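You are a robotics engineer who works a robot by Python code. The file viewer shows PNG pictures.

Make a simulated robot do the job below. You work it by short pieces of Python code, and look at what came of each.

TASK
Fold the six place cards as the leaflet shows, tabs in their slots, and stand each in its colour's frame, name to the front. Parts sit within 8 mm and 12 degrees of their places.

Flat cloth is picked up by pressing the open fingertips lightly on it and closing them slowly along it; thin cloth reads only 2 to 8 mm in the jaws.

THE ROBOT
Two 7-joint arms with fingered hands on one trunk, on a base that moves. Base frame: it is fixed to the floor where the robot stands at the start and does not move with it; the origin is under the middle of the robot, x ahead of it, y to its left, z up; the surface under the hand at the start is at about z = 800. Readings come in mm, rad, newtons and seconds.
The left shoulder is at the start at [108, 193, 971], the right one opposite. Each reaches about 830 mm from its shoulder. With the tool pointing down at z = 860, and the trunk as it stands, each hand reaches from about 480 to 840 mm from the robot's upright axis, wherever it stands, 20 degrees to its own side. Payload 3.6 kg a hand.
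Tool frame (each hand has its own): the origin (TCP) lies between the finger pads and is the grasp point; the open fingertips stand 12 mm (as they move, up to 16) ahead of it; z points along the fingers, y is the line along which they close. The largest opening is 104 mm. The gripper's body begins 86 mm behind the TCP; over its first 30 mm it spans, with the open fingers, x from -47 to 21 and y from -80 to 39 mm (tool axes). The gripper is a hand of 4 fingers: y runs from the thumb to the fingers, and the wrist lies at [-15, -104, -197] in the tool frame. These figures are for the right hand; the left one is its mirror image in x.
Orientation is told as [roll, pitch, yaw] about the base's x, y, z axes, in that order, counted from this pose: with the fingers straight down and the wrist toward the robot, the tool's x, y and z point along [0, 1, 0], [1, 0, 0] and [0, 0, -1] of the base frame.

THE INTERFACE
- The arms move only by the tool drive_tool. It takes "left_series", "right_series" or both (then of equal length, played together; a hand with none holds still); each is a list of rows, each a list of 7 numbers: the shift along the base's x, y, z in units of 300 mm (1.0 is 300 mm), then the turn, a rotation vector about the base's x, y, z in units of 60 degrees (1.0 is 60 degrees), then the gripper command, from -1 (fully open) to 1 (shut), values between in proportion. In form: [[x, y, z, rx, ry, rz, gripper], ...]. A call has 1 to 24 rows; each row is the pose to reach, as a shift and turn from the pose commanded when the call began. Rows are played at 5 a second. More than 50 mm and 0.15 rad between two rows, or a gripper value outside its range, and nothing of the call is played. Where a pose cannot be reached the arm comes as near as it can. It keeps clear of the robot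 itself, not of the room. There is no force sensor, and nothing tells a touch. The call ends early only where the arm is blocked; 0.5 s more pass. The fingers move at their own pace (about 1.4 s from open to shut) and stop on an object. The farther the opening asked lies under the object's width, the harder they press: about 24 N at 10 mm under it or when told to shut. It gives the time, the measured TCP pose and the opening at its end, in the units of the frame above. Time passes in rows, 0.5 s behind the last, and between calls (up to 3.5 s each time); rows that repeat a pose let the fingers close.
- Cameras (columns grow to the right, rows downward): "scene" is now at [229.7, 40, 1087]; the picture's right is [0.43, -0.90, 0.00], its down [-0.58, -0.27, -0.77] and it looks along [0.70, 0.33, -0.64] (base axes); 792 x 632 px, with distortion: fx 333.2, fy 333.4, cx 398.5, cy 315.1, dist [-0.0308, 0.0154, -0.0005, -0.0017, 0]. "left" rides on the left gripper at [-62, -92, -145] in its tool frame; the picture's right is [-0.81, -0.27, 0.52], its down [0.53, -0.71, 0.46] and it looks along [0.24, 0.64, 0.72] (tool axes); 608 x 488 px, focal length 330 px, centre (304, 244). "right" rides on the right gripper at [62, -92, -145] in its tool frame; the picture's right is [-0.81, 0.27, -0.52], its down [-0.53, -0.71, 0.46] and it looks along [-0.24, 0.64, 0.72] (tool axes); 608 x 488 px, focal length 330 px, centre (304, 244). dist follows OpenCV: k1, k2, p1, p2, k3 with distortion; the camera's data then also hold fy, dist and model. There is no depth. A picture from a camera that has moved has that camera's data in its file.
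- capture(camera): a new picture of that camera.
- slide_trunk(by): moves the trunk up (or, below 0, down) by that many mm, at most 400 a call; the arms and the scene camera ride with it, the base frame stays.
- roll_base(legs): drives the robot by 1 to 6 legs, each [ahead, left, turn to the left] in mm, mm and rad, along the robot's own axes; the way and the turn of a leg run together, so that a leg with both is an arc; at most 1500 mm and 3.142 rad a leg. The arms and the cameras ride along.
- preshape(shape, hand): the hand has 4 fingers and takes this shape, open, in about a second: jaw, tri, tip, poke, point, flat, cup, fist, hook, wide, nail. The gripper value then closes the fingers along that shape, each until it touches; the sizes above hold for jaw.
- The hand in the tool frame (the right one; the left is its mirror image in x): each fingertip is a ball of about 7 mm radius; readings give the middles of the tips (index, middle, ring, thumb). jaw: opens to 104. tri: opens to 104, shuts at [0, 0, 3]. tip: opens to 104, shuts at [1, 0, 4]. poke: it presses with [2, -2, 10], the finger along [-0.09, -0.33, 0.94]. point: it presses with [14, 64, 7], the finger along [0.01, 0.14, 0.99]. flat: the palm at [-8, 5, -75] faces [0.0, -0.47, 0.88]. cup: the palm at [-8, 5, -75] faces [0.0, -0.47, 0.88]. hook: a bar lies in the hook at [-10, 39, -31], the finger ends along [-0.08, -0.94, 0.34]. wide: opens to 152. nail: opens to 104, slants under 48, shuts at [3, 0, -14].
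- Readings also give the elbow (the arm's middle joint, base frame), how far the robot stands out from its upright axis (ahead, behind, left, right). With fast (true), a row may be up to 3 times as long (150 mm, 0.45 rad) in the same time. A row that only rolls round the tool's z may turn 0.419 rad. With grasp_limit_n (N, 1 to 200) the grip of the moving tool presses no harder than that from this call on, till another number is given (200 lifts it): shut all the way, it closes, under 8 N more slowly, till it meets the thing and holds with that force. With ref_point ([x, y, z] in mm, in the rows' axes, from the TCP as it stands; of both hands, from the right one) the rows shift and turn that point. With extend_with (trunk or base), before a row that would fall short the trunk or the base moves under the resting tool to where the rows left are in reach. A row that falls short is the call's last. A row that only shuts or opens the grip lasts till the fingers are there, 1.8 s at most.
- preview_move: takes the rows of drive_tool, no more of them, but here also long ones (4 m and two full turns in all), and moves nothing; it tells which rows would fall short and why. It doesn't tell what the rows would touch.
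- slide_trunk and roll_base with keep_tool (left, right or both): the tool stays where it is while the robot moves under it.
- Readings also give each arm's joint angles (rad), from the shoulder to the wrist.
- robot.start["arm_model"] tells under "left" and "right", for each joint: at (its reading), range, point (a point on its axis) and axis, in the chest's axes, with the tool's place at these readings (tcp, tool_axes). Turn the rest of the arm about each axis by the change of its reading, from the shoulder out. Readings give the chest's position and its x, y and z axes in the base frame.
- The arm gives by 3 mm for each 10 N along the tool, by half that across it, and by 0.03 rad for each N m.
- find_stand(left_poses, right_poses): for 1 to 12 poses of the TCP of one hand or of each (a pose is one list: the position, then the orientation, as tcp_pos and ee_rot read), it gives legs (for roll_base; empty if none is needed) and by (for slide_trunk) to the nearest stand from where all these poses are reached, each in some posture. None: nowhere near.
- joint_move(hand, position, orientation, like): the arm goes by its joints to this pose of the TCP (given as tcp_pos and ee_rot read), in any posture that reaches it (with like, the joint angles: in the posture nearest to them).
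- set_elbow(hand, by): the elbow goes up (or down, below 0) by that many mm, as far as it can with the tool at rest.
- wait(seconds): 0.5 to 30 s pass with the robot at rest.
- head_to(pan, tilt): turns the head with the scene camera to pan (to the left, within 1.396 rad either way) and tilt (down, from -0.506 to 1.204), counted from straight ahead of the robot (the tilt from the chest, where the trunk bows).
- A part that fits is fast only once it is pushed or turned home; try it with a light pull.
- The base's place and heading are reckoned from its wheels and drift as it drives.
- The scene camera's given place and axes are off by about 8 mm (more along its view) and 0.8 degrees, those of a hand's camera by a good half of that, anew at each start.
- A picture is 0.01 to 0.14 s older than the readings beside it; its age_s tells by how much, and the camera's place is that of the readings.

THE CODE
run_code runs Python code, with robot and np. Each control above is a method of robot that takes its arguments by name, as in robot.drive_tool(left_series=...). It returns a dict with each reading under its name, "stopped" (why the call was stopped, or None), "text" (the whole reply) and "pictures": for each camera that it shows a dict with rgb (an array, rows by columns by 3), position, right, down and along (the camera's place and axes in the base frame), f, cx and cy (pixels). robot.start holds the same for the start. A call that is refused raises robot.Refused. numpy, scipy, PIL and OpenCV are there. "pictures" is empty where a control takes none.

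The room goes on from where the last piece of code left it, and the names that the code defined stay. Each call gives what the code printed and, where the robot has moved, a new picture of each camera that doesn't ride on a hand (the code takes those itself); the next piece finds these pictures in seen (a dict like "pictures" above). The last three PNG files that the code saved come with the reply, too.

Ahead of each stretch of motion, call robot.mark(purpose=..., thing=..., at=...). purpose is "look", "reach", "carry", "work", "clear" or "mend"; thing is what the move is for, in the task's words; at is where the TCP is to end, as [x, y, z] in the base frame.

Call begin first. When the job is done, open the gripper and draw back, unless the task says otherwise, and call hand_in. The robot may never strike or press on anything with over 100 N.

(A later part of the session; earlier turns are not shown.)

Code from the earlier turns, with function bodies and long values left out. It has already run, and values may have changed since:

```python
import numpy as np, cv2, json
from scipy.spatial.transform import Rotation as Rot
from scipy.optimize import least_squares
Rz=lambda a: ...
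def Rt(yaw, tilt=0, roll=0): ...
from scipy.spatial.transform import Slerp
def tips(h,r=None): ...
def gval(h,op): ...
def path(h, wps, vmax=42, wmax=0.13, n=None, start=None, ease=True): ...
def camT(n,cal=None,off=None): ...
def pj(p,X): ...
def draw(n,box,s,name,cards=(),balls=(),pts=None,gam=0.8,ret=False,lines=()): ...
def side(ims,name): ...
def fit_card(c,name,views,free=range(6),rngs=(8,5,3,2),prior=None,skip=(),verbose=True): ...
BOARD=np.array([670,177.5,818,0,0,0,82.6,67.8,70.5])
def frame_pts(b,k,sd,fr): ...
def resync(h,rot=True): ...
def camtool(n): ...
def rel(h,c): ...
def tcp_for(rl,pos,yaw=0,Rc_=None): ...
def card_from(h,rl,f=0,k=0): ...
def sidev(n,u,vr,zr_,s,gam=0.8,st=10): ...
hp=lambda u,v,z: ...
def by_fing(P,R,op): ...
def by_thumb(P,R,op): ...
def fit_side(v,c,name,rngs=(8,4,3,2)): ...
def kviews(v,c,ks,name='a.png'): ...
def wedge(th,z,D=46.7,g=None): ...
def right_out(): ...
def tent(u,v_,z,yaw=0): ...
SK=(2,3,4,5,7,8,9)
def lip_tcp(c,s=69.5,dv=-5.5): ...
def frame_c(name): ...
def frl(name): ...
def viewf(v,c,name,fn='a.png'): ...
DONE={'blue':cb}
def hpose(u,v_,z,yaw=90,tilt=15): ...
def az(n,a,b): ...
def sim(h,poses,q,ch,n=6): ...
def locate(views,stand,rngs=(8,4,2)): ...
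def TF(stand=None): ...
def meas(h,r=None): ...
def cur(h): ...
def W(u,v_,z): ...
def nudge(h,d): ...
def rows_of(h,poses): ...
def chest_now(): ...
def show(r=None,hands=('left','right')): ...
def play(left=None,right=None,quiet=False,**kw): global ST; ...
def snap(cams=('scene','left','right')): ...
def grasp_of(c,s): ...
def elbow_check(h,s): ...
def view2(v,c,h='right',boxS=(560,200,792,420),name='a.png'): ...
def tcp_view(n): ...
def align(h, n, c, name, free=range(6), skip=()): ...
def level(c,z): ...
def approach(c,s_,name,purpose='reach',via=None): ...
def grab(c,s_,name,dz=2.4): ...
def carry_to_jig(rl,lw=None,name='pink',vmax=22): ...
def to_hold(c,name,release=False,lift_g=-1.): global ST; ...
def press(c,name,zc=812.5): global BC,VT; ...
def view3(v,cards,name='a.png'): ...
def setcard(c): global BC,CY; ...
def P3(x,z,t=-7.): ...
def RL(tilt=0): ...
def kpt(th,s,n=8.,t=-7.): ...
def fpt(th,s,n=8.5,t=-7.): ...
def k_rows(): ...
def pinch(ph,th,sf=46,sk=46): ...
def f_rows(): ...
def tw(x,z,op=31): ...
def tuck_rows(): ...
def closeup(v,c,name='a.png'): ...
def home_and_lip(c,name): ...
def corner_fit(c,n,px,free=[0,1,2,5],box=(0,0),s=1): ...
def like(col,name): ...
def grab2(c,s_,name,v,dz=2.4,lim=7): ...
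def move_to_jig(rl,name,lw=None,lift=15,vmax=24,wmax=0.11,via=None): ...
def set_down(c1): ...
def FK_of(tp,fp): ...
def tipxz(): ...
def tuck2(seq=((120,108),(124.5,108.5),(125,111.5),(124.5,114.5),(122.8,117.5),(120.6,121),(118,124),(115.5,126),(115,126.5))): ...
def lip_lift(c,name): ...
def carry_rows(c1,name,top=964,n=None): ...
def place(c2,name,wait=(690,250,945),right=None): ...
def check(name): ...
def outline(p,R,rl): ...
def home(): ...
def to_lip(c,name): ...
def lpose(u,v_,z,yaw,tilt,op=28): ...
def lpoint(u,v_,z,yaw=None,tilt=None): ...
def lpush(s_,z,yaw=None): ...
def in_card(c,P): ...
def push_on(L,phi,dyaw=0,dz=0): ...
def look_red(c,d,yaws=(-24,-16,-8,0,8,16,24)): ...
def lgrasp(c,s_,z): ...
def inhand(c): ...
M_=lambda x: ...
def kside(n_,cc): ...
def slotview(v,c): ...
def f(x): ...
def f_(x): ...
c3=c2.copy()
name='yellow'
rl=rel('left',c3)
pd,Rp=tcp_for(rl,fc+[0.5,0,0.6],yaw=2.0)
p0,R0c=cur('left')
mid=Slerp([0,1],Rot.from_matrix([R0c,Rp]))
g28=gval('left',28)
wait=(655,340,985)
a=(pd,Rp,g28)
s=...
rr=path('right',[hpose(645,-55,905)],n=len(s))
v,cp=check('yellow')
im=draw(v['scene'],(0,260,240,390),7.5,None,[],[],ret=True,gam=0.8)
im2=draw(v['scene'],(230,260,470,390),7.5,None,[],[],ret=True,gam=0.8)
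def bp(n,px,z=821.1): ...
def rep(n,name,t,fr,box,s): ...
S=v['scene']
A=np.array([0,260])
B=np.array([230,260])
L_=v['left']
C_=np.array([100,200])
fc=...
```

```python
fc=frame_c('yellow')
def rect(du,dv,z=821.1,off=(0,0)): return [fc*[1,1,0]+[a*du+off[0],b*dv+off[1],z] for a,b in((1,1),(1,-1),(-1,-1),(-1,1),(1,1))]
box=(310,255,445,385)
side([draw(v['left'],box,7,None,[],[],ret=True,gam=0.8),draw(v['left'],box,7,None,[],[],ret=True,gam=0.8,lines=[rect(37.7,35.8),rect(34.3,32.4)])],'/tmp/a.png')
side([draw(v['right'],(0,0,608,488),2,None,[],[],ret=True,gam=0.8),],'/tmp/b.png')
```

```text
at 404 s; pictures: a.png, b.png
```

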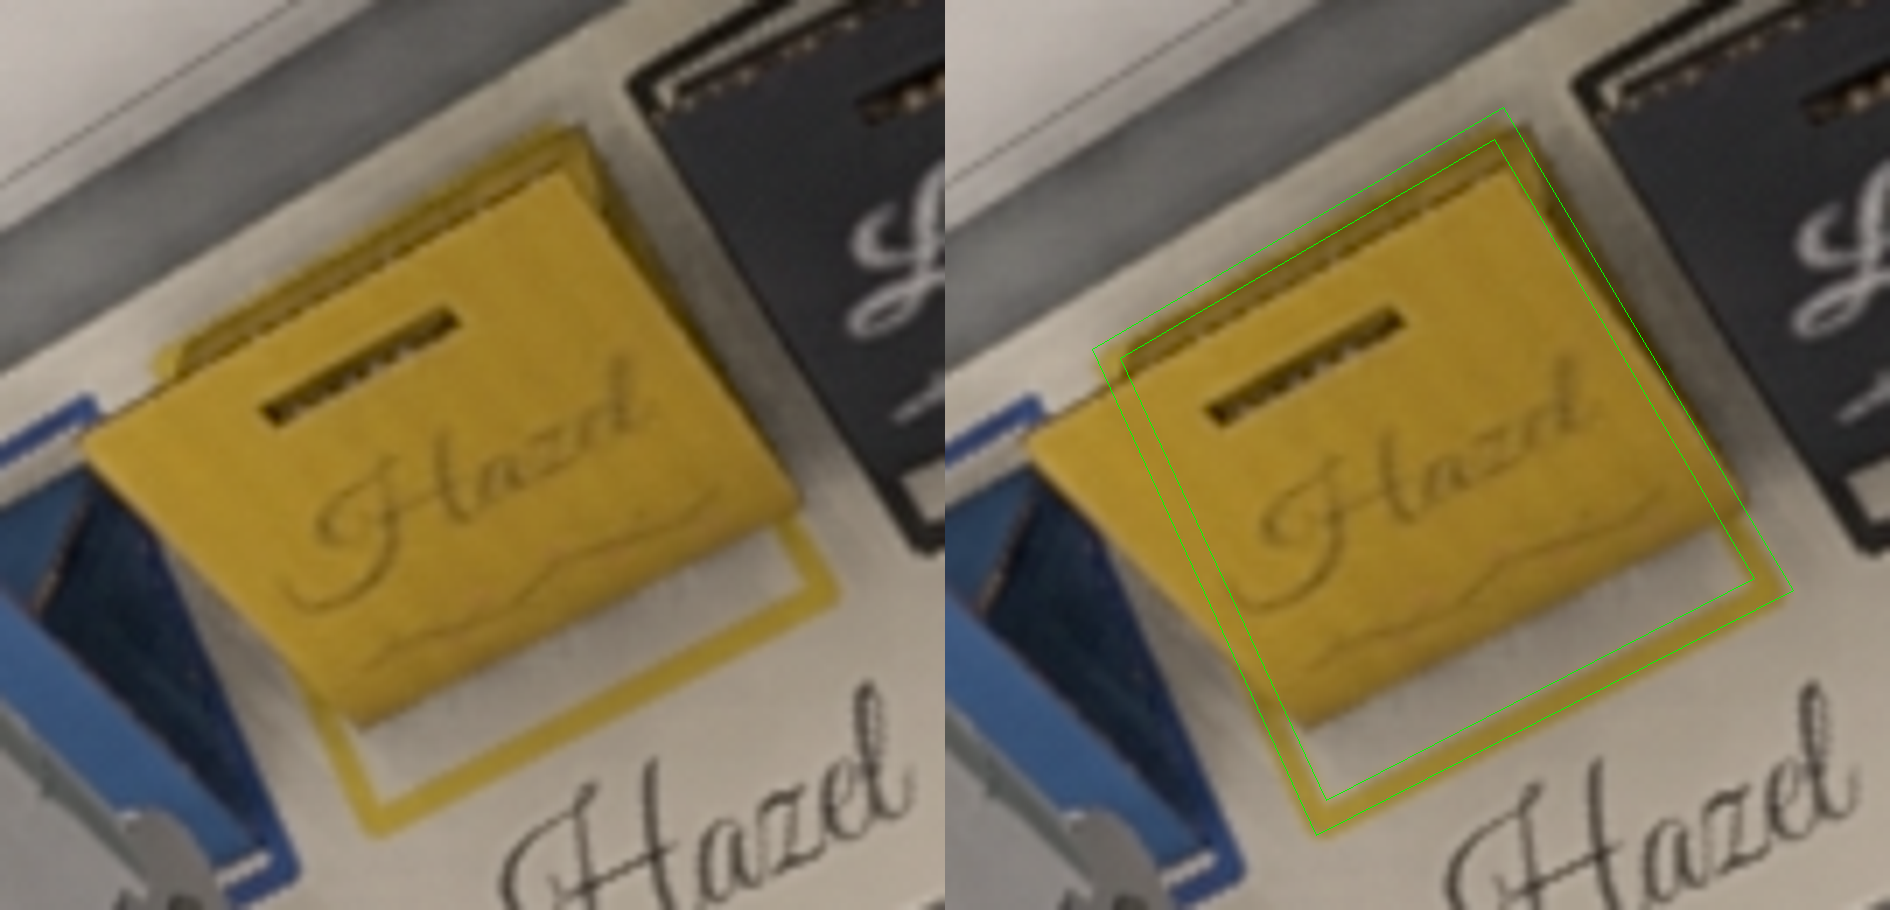

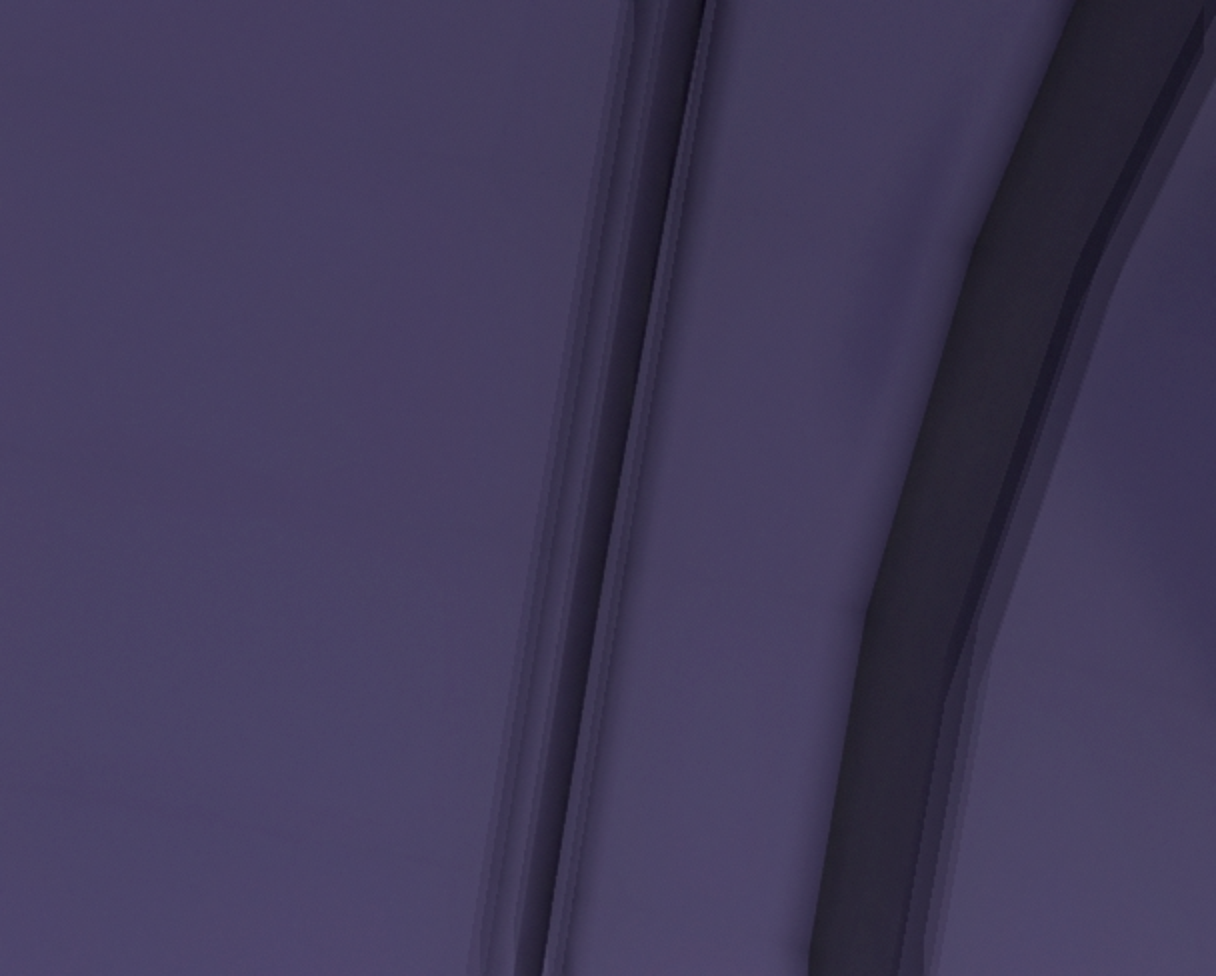

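```python
g=lambda q,z:bp(v['left'],np.array(q)/7+[310,255]-0.5,z)
for z in (821.1,822.1,823.1):
    T=np.array([g(q,z) for q in ((188,352),(581,128),(356,730),(803,505))]);F_=np.array([g(q,821.1) for q in ((150,358),(562,116),(377,840),(843,597))])
    d=T.mean(0)-F_.mean(0);print(z,(T-F_.mean(0)).round(1).tolist(),'off',d.round(1),np.linalg.norm(d).round(1))
print((F_-F_.mean(0)).round(1).tolist())
```

```text
821.1 [[35.1, 30.0], [34.3, -37.3], [-23.8, 31.2], [-25.0, -36.7]] off [ 5.1 -3.2] 6.1
822.1 [[34.8, 29.7], [33.9, -37.4], [-24.0, 30.9], [-25.2, -36.8]] off [ 4.9 -3.4] 5.9
823.1 [[34.4, 29.4], [33.6, -37.5], [-24.2, 30.6], [-25.3, -36.9]] off [ 4.6 -3.6] 5.8
[[37.4, 35.8], [37.3, -35.9], [-37.5, 35.1], [-37.1, -35.0]]
at 404 s; pictures: none, as the robot has not moved
```

```python
print('leaflet foot',bp(v['left'],np.array([1000,232])/4+[100,200],810).round(0))
Rn=Rt(0,-10);off=np.array([2.5,59,3.5])
pre=np.array([697.8,323.2,850.]);end=np.array([688.5,329.4,850.])
P=lambda q:(np.array(q,float)-Rn@off,Rn,-1.)
s=path('left',[P(pre+[4,0,55]),P(pre+[1,0,15]),P(pre)],vmax=26)
for p,R,g in s: print((p+R@off).round(0),end=' ')
elbow_check('left',s)
robot.mark(purpose='mend',thing='yellow place card',at=W(*P(end)[0]))
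play(left=s)
v=snap();cy=fit_card(DONE['yellow'],'yellow',[v['scene'],v['left']],free=[0,1,5],rngs=(4,3,2),skip=SK)
viewf(v,cy,'yellow','/tmp/a.png')
```

```text
leaflet foot [744. 334.]
[709. 336. 956.] [706. 328. 936.] [703. 323. 912.] [700. 323. 888.] [699. 323. 866.] [698. 323. 850.] left rows 6 ik err 0.0 elbow to rack 959 [ 438.  574. 1074.] min z 1031 wrist to rack 721
left tcp [640.2 316.4 862.6] err [-0.1 -4.3 -1.1] rot [ 0.1  0.  -0. ] open 97.0 jaw elbow [ 442.  586. 1029.]
   tips [[694.0, 310.3, 849.1], [697.1, 329.1, 848.8], [699.3, 344.9, 850.9], [581.6, 316.7, 872.9]]  tool [[-6.0, 55.3, 3.9], [12.8, 58.4, 3.7], [28.6, 60.2, 1.3], [0.3, -59.5, 0.1]]
{'scene': 'S139', 'left': 'L139', 'right': 'R139'}
yellow [670.4 334.5 822.1] rot [ 0.   0.  -0.3] F,K [119.7 122. ] {'S139': 31, 'L139': 10} med res 0.22
at 408 s; pictures: scene, a.png
```

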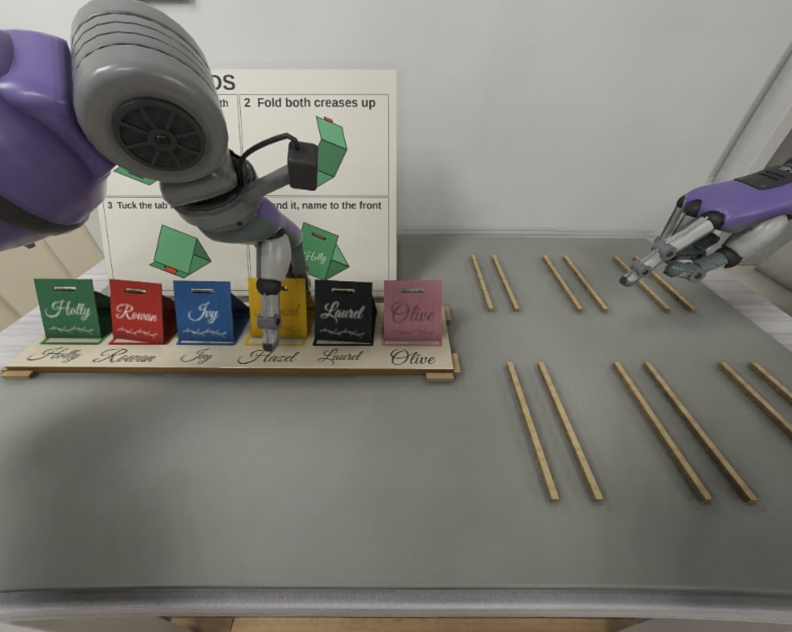

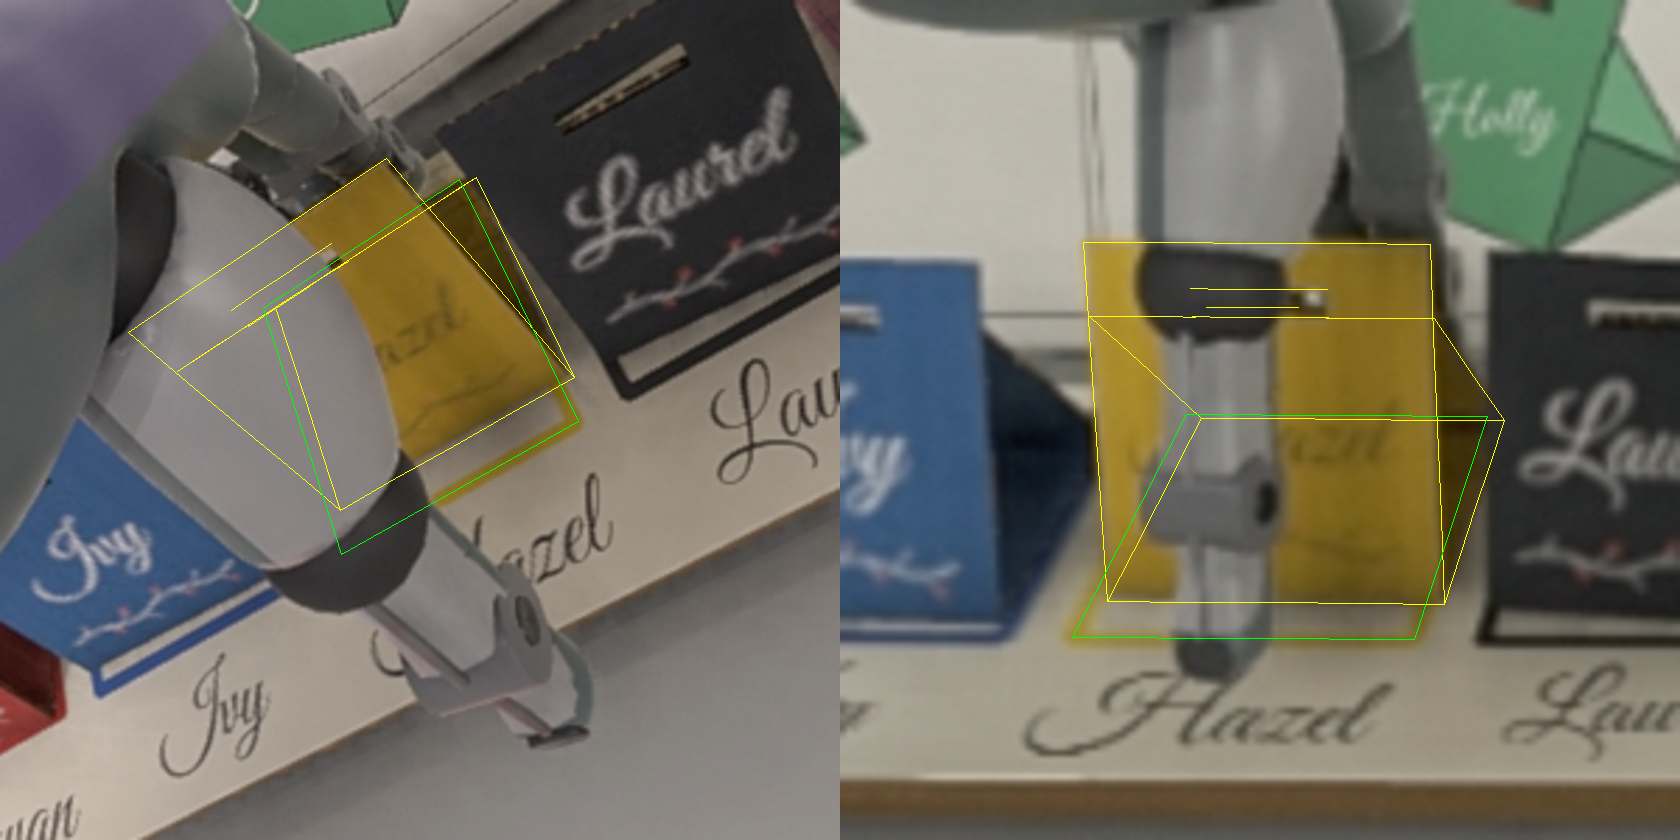

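```python
p,R=cur('left');pm,Rm=meas('left')[:2];T=tips('left');om=Rm.T@(T[1]-pm);m0=p+R@om
def Q(d,yaw): R2=Rz(np.radians(yaw))@R;return (m0+np.array(d,float)-R2@om,R2,-1.)
s=[Q((0,2.2,0),4.5),Q((-1.4,4.4,0),9),Q((-3.5,5.8,0),9),Q((-5.8,7.4,0),9),Q((-7.8,8.9,0),9),Q((-7.8,8.9,0),9)]
play(left=s)
v=snap();cy2=cy.copy();cy2[:2]+=[-4,3]
cy2=fit_card(cy2,'yellow',[v['scene'],v['left']],free=[0,1,5],rngs=(5,3,2),skip=SK);print((cy2[:2]-fc[:2]).round(1))
viewf(v,cy2,'yellow','/tmp/a.png')
```

```text
left tcp [637.  319.5 862.8] err [ 1.8 -1.4 -0.9] rot [-0.   0.1 -0.2] open 97.0 jaw elbow [ 446.  581. 1031.]
   tips [[692.9, 321.9, 849.9], [691.7, 339.2, 848.3], [691.0, 356.8, 850.9], [579.1, 310.7, 873.2]]  tool [[-6.2, 57.0, 2.9], [11.1, 58.7, 4.2], [28.6, 60.2, 1.3], [0.3, -59.5, 0.1]]
{'scene': 'S140', 'left': 'L140', 'right': 'R140'}
yellow [666.9 335.6 822.1] rot [0.  0.  1.5] F,K [119.7 122. ] {'S140': 33, 'L140': 10} med res 0.24
[-0.2 -3.1]
at 414 s; pictures: scene, a.png
```

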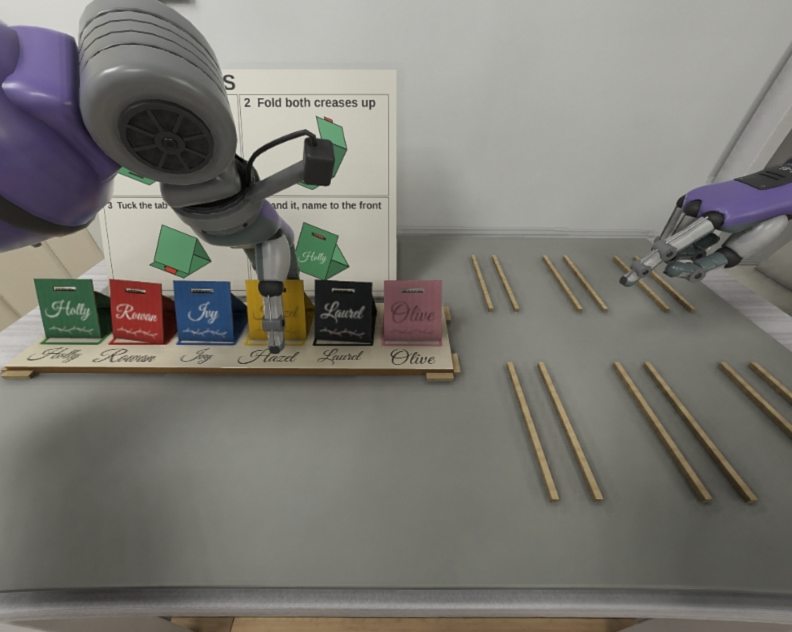

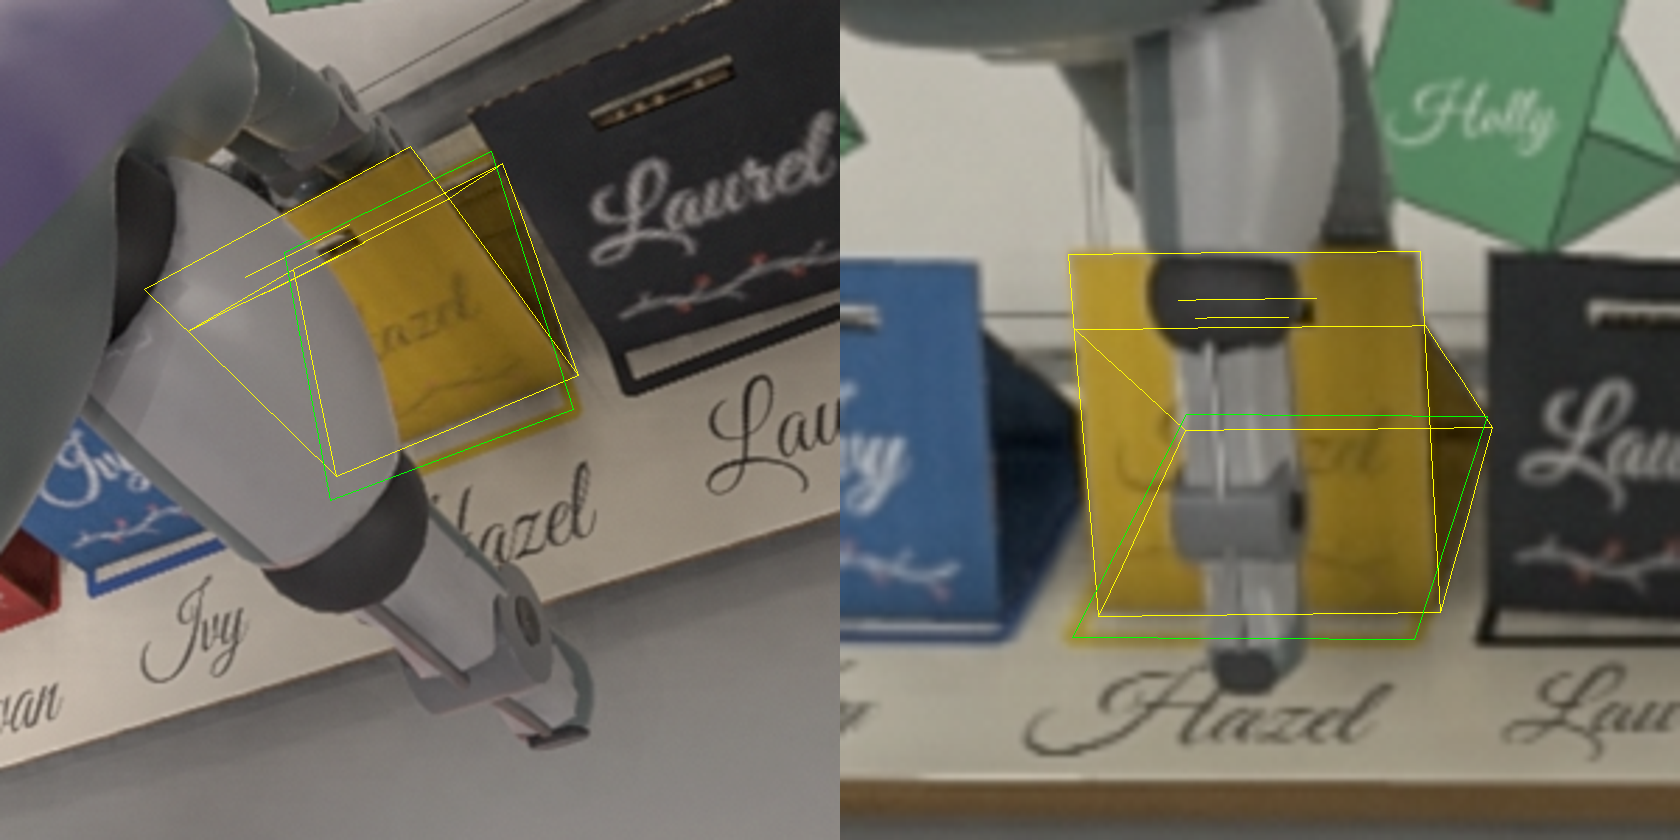

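```python
p,R=cur('left');fin=np.array([625,335,990.])
s=path('left',[(p+[5,0,6],R,-1.),(p+[8,0,50],R,-1.),(fin,R,-1.)],vmax=28)
for q_,R_,g in s: print((q_+R_@om).round(0),end=' ')
elbow_check('left',s)
robot.mark(purpose='clear',thing='yellow place card',at=W(*fin))
play(left=s)
pr,Rr=cur('right');robot.mark(purpose='clear',thing='place cards',at=W(*pr))
r=robot.preshape(shape='jaw',hand='right');ST=r;print(r['stopped']);show()
v=snap()
for nm in ['pink','black','yellow','blue','red','green']:
    fq=frame_c(nm);cq=fit_card(cy2 if nm=='yellow' else DONE[nm],nm,[v['scene'],v['left']],free=[0,1,5],rngs=(4,3,2),skip=SK);print('   off',(cq[:2]-fq[:2]).round(1))
side([draw(v['scene'],(0,255,470,395),4,None,[],[],ret=True,gam=0.8)],'/tmp/a.png')
side([draw(v['left'],(100,170,608,488),3.5,None,[],[],ret=True,gam=0.7)],'/tmp/b.png')
```

```text
[696. 342. 864.] [697. 342. 888.] [697. 343. 913.] [692. 347. 938.] [686. 352. 960.] [679. 357. 976.] left rows 6 ik err 0.0 elbow to rack 957 [ 442.  572. 1070.] min z 1038 wrist to rack 710
left tcp [625.9 333.3 990.4] err [ 0.9 -1.7  0.4] rot [-0.1  0.1 -0.1] open 97.0 jaw elbow [ 432.  573. 1088.]
   tips [[681.8, 335.7, 977.5], [680.5, 353.0, 975.9], [679.8, 370.6, 978.5], [568.0, 324.6, 1000.8]]  tool [[-6.2, 57.0, 2.9], [11.1, 58.7, 4.2], [28.6, 60.2, 1.3], [0.3, -59.5, 0.1]]
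None
left tcp [626.2 333.2 989.9] err [ 1.2 -1.8 -0.1] rot [-0.   0.2 -0.2] open 97.0 jaw elbow [ 432.  573. 1088.]
   tips [[682.1, 335.6, 977.0], [680.8, 352.9, 975.4], [680.1, 370.5, 978.0], [568.2, 324.4, 1000.3]]  tool [[-6.2, 57.0, 2.9], [11.1, 58.7, 4.2], [28.6, 60.2, 1.3], [0.3, -59.5, 0.1]]
right tcp [ 659.1 -114.2  888.9] err [ 0.1  1.8 -0.5] rot [ 0.2 -0.  -0. ] open 94.8 jaw elbow [ 412. -265.  929.]
   tips [[653.2, -56.8, 901.8], [670.4, -64.9, 896.7], [687.3, -64.6, 901.0], [658.3, -165.5, 872.4]]  tool [[5.9, 58.7, 2.6], [-11.3, 49.6, 5.4], [-28.2, 51.0, 1.3], [0.8, -53.9, 2.5]]
{'scene': 'S141', 'left': 'L141', 'right': 'R141'}
pink [667.8 174.8 822.1] rot [0.  0.  0.7] F,K [121. 122.] {'S141': 52, 'L141': 24} med res 0.49
   off [ 0.7 -0.1]
black [666.2 257.3 822.1] rot [ 0.   0.  -4.4] F,K [121. 122.] {'S141': 49, 'L141': 42} med res 0.66
   off [-0.9  0.5]
yellow [667.4 336.7 822.1] rot [ 0.   0.  -0.1] F,K [119.7 122. ] {'S141': 39, 'L141': 34} med res 0.51
   off [ 0.2 -2.1]
blue [666.8 422.7 820.9] rot [ 0.   0.  -0.7] F,K [120.2 122. ] {'S141': 40, 'L141': 3} med res 0.15
   off [-0.4  2. ]
red [663.7 501.  822. ] rot [ 0.   0.  -7.1] F,K [121.7 122. ] {'S141': 39, 'L141': 21} med res 0.33
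   off [-3.5 -1.7]
green [668.3 586.  822. ] rot [ 0.   0.  -0.4] F,K [118.8 122. ] {'S141': 46, 'L141': 24} med res 0.27
   off [1.2 1.5]
at 419 s; pictures: scene, a.png, b.png
```

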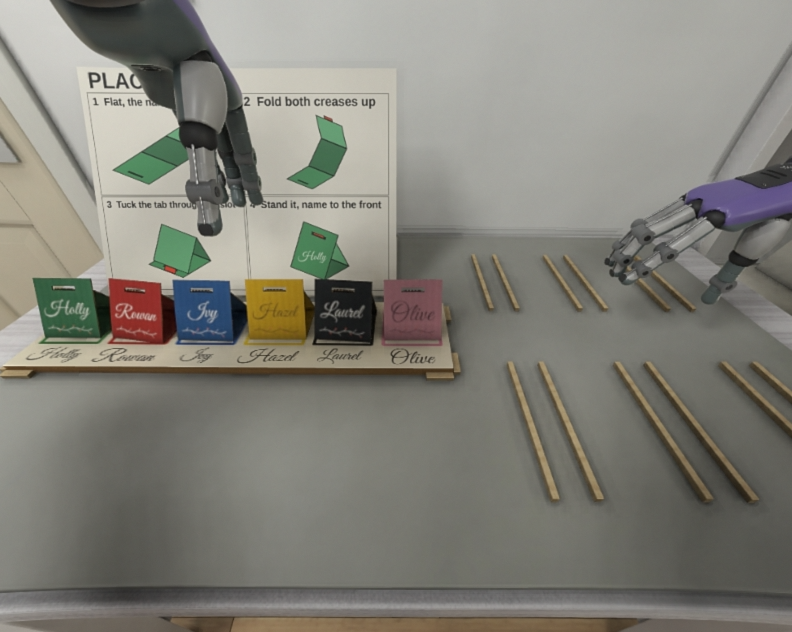

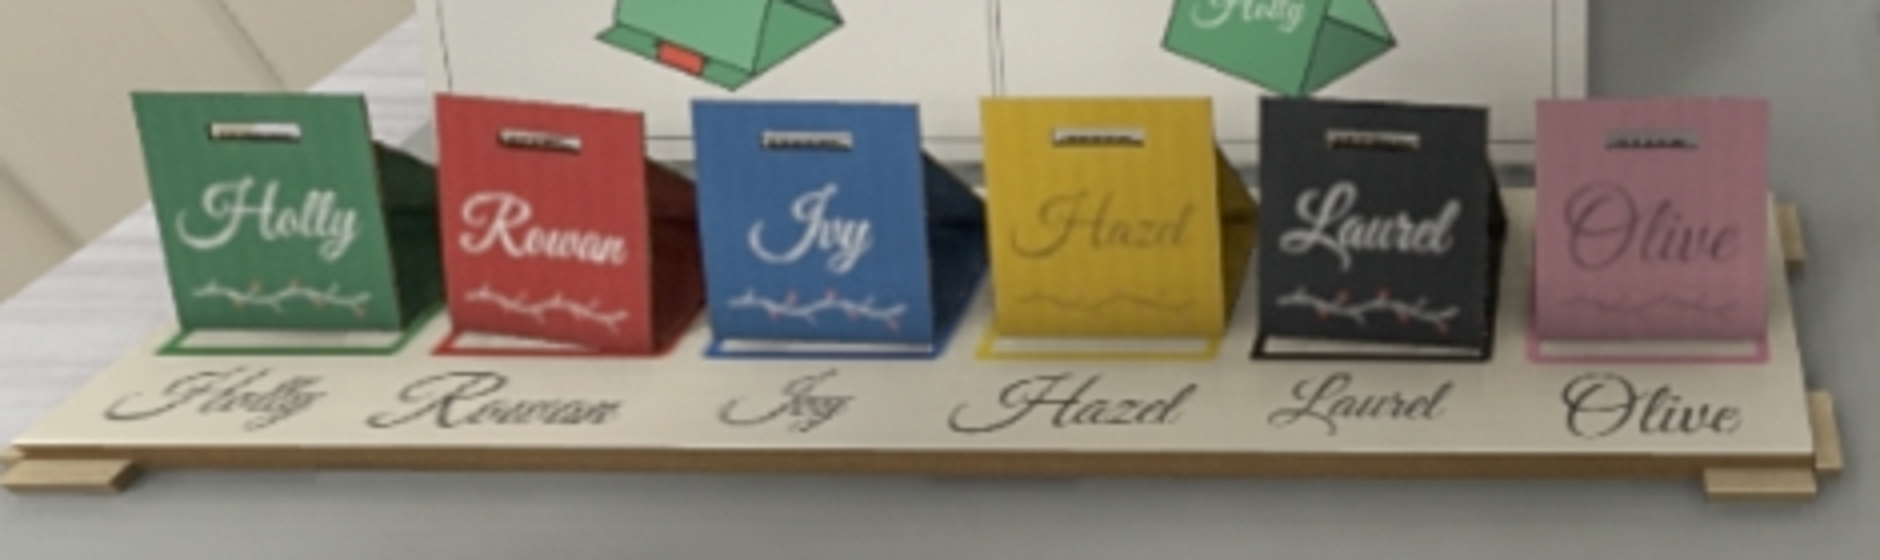

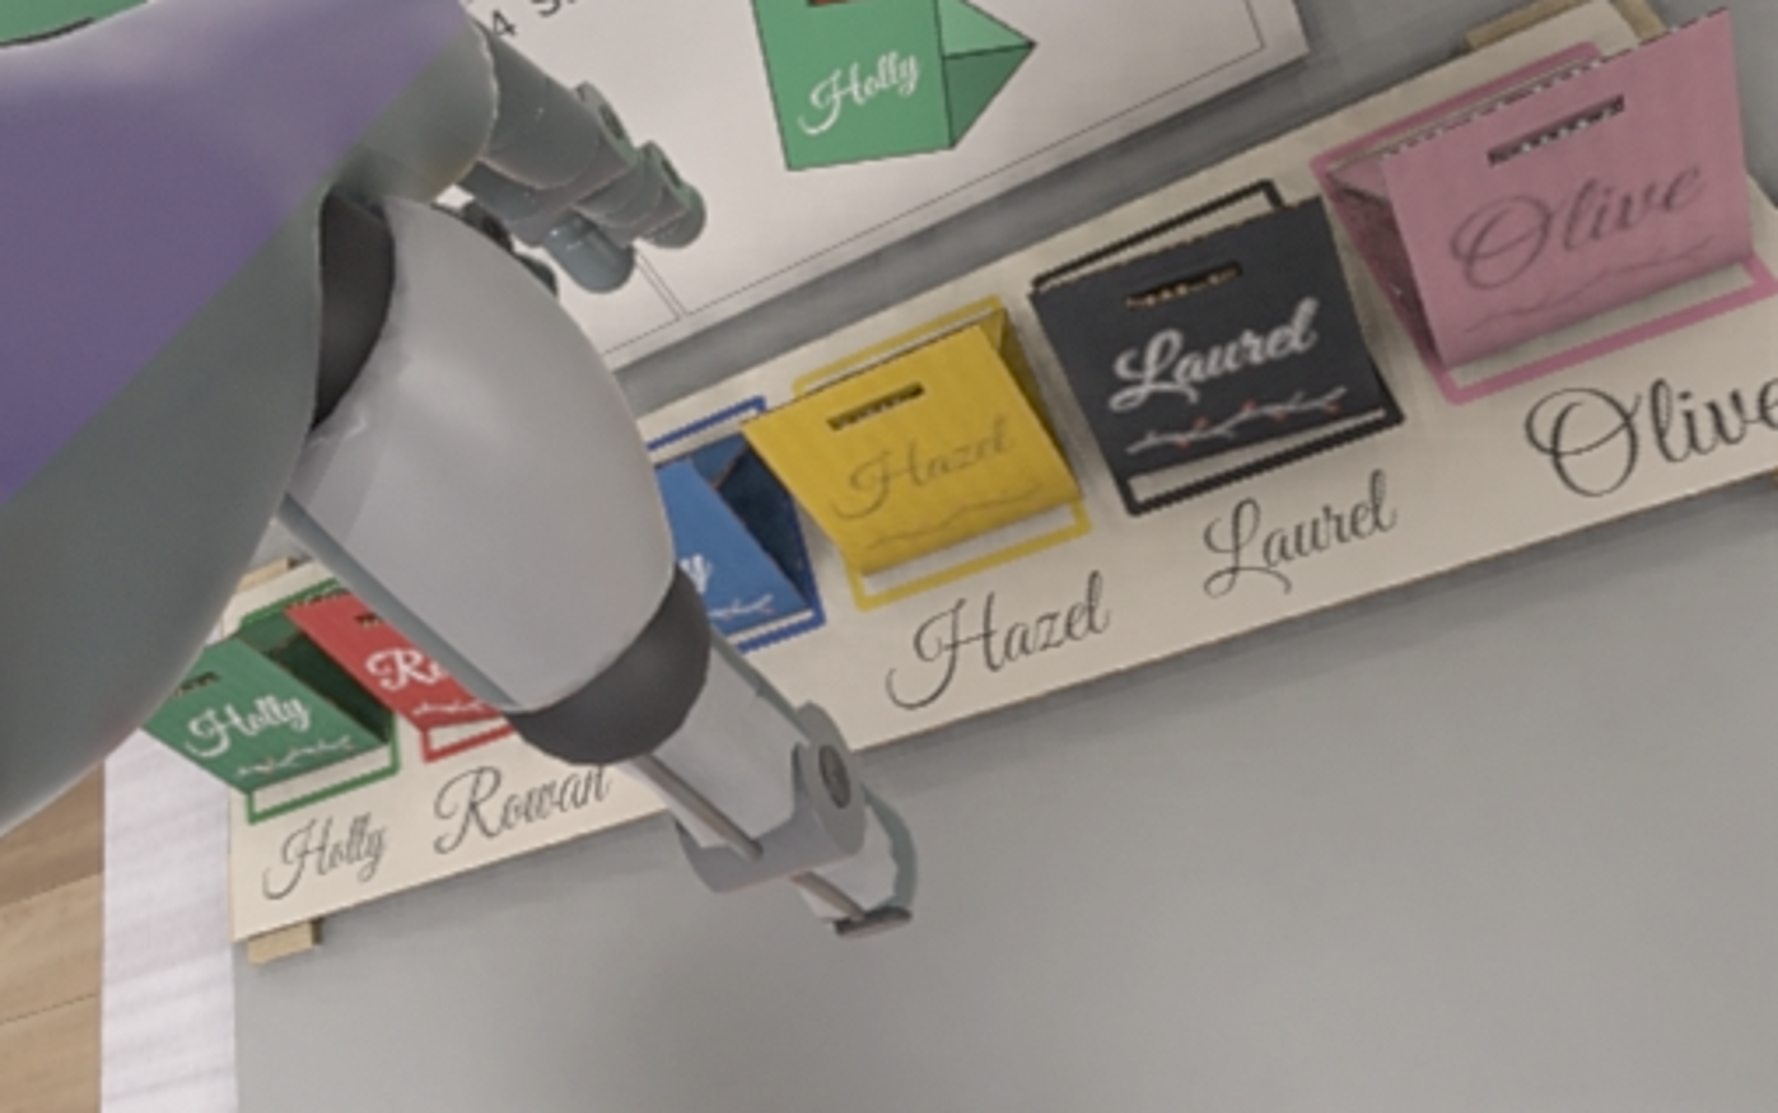

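Request:
hand_in()

```text
Handed in.
```

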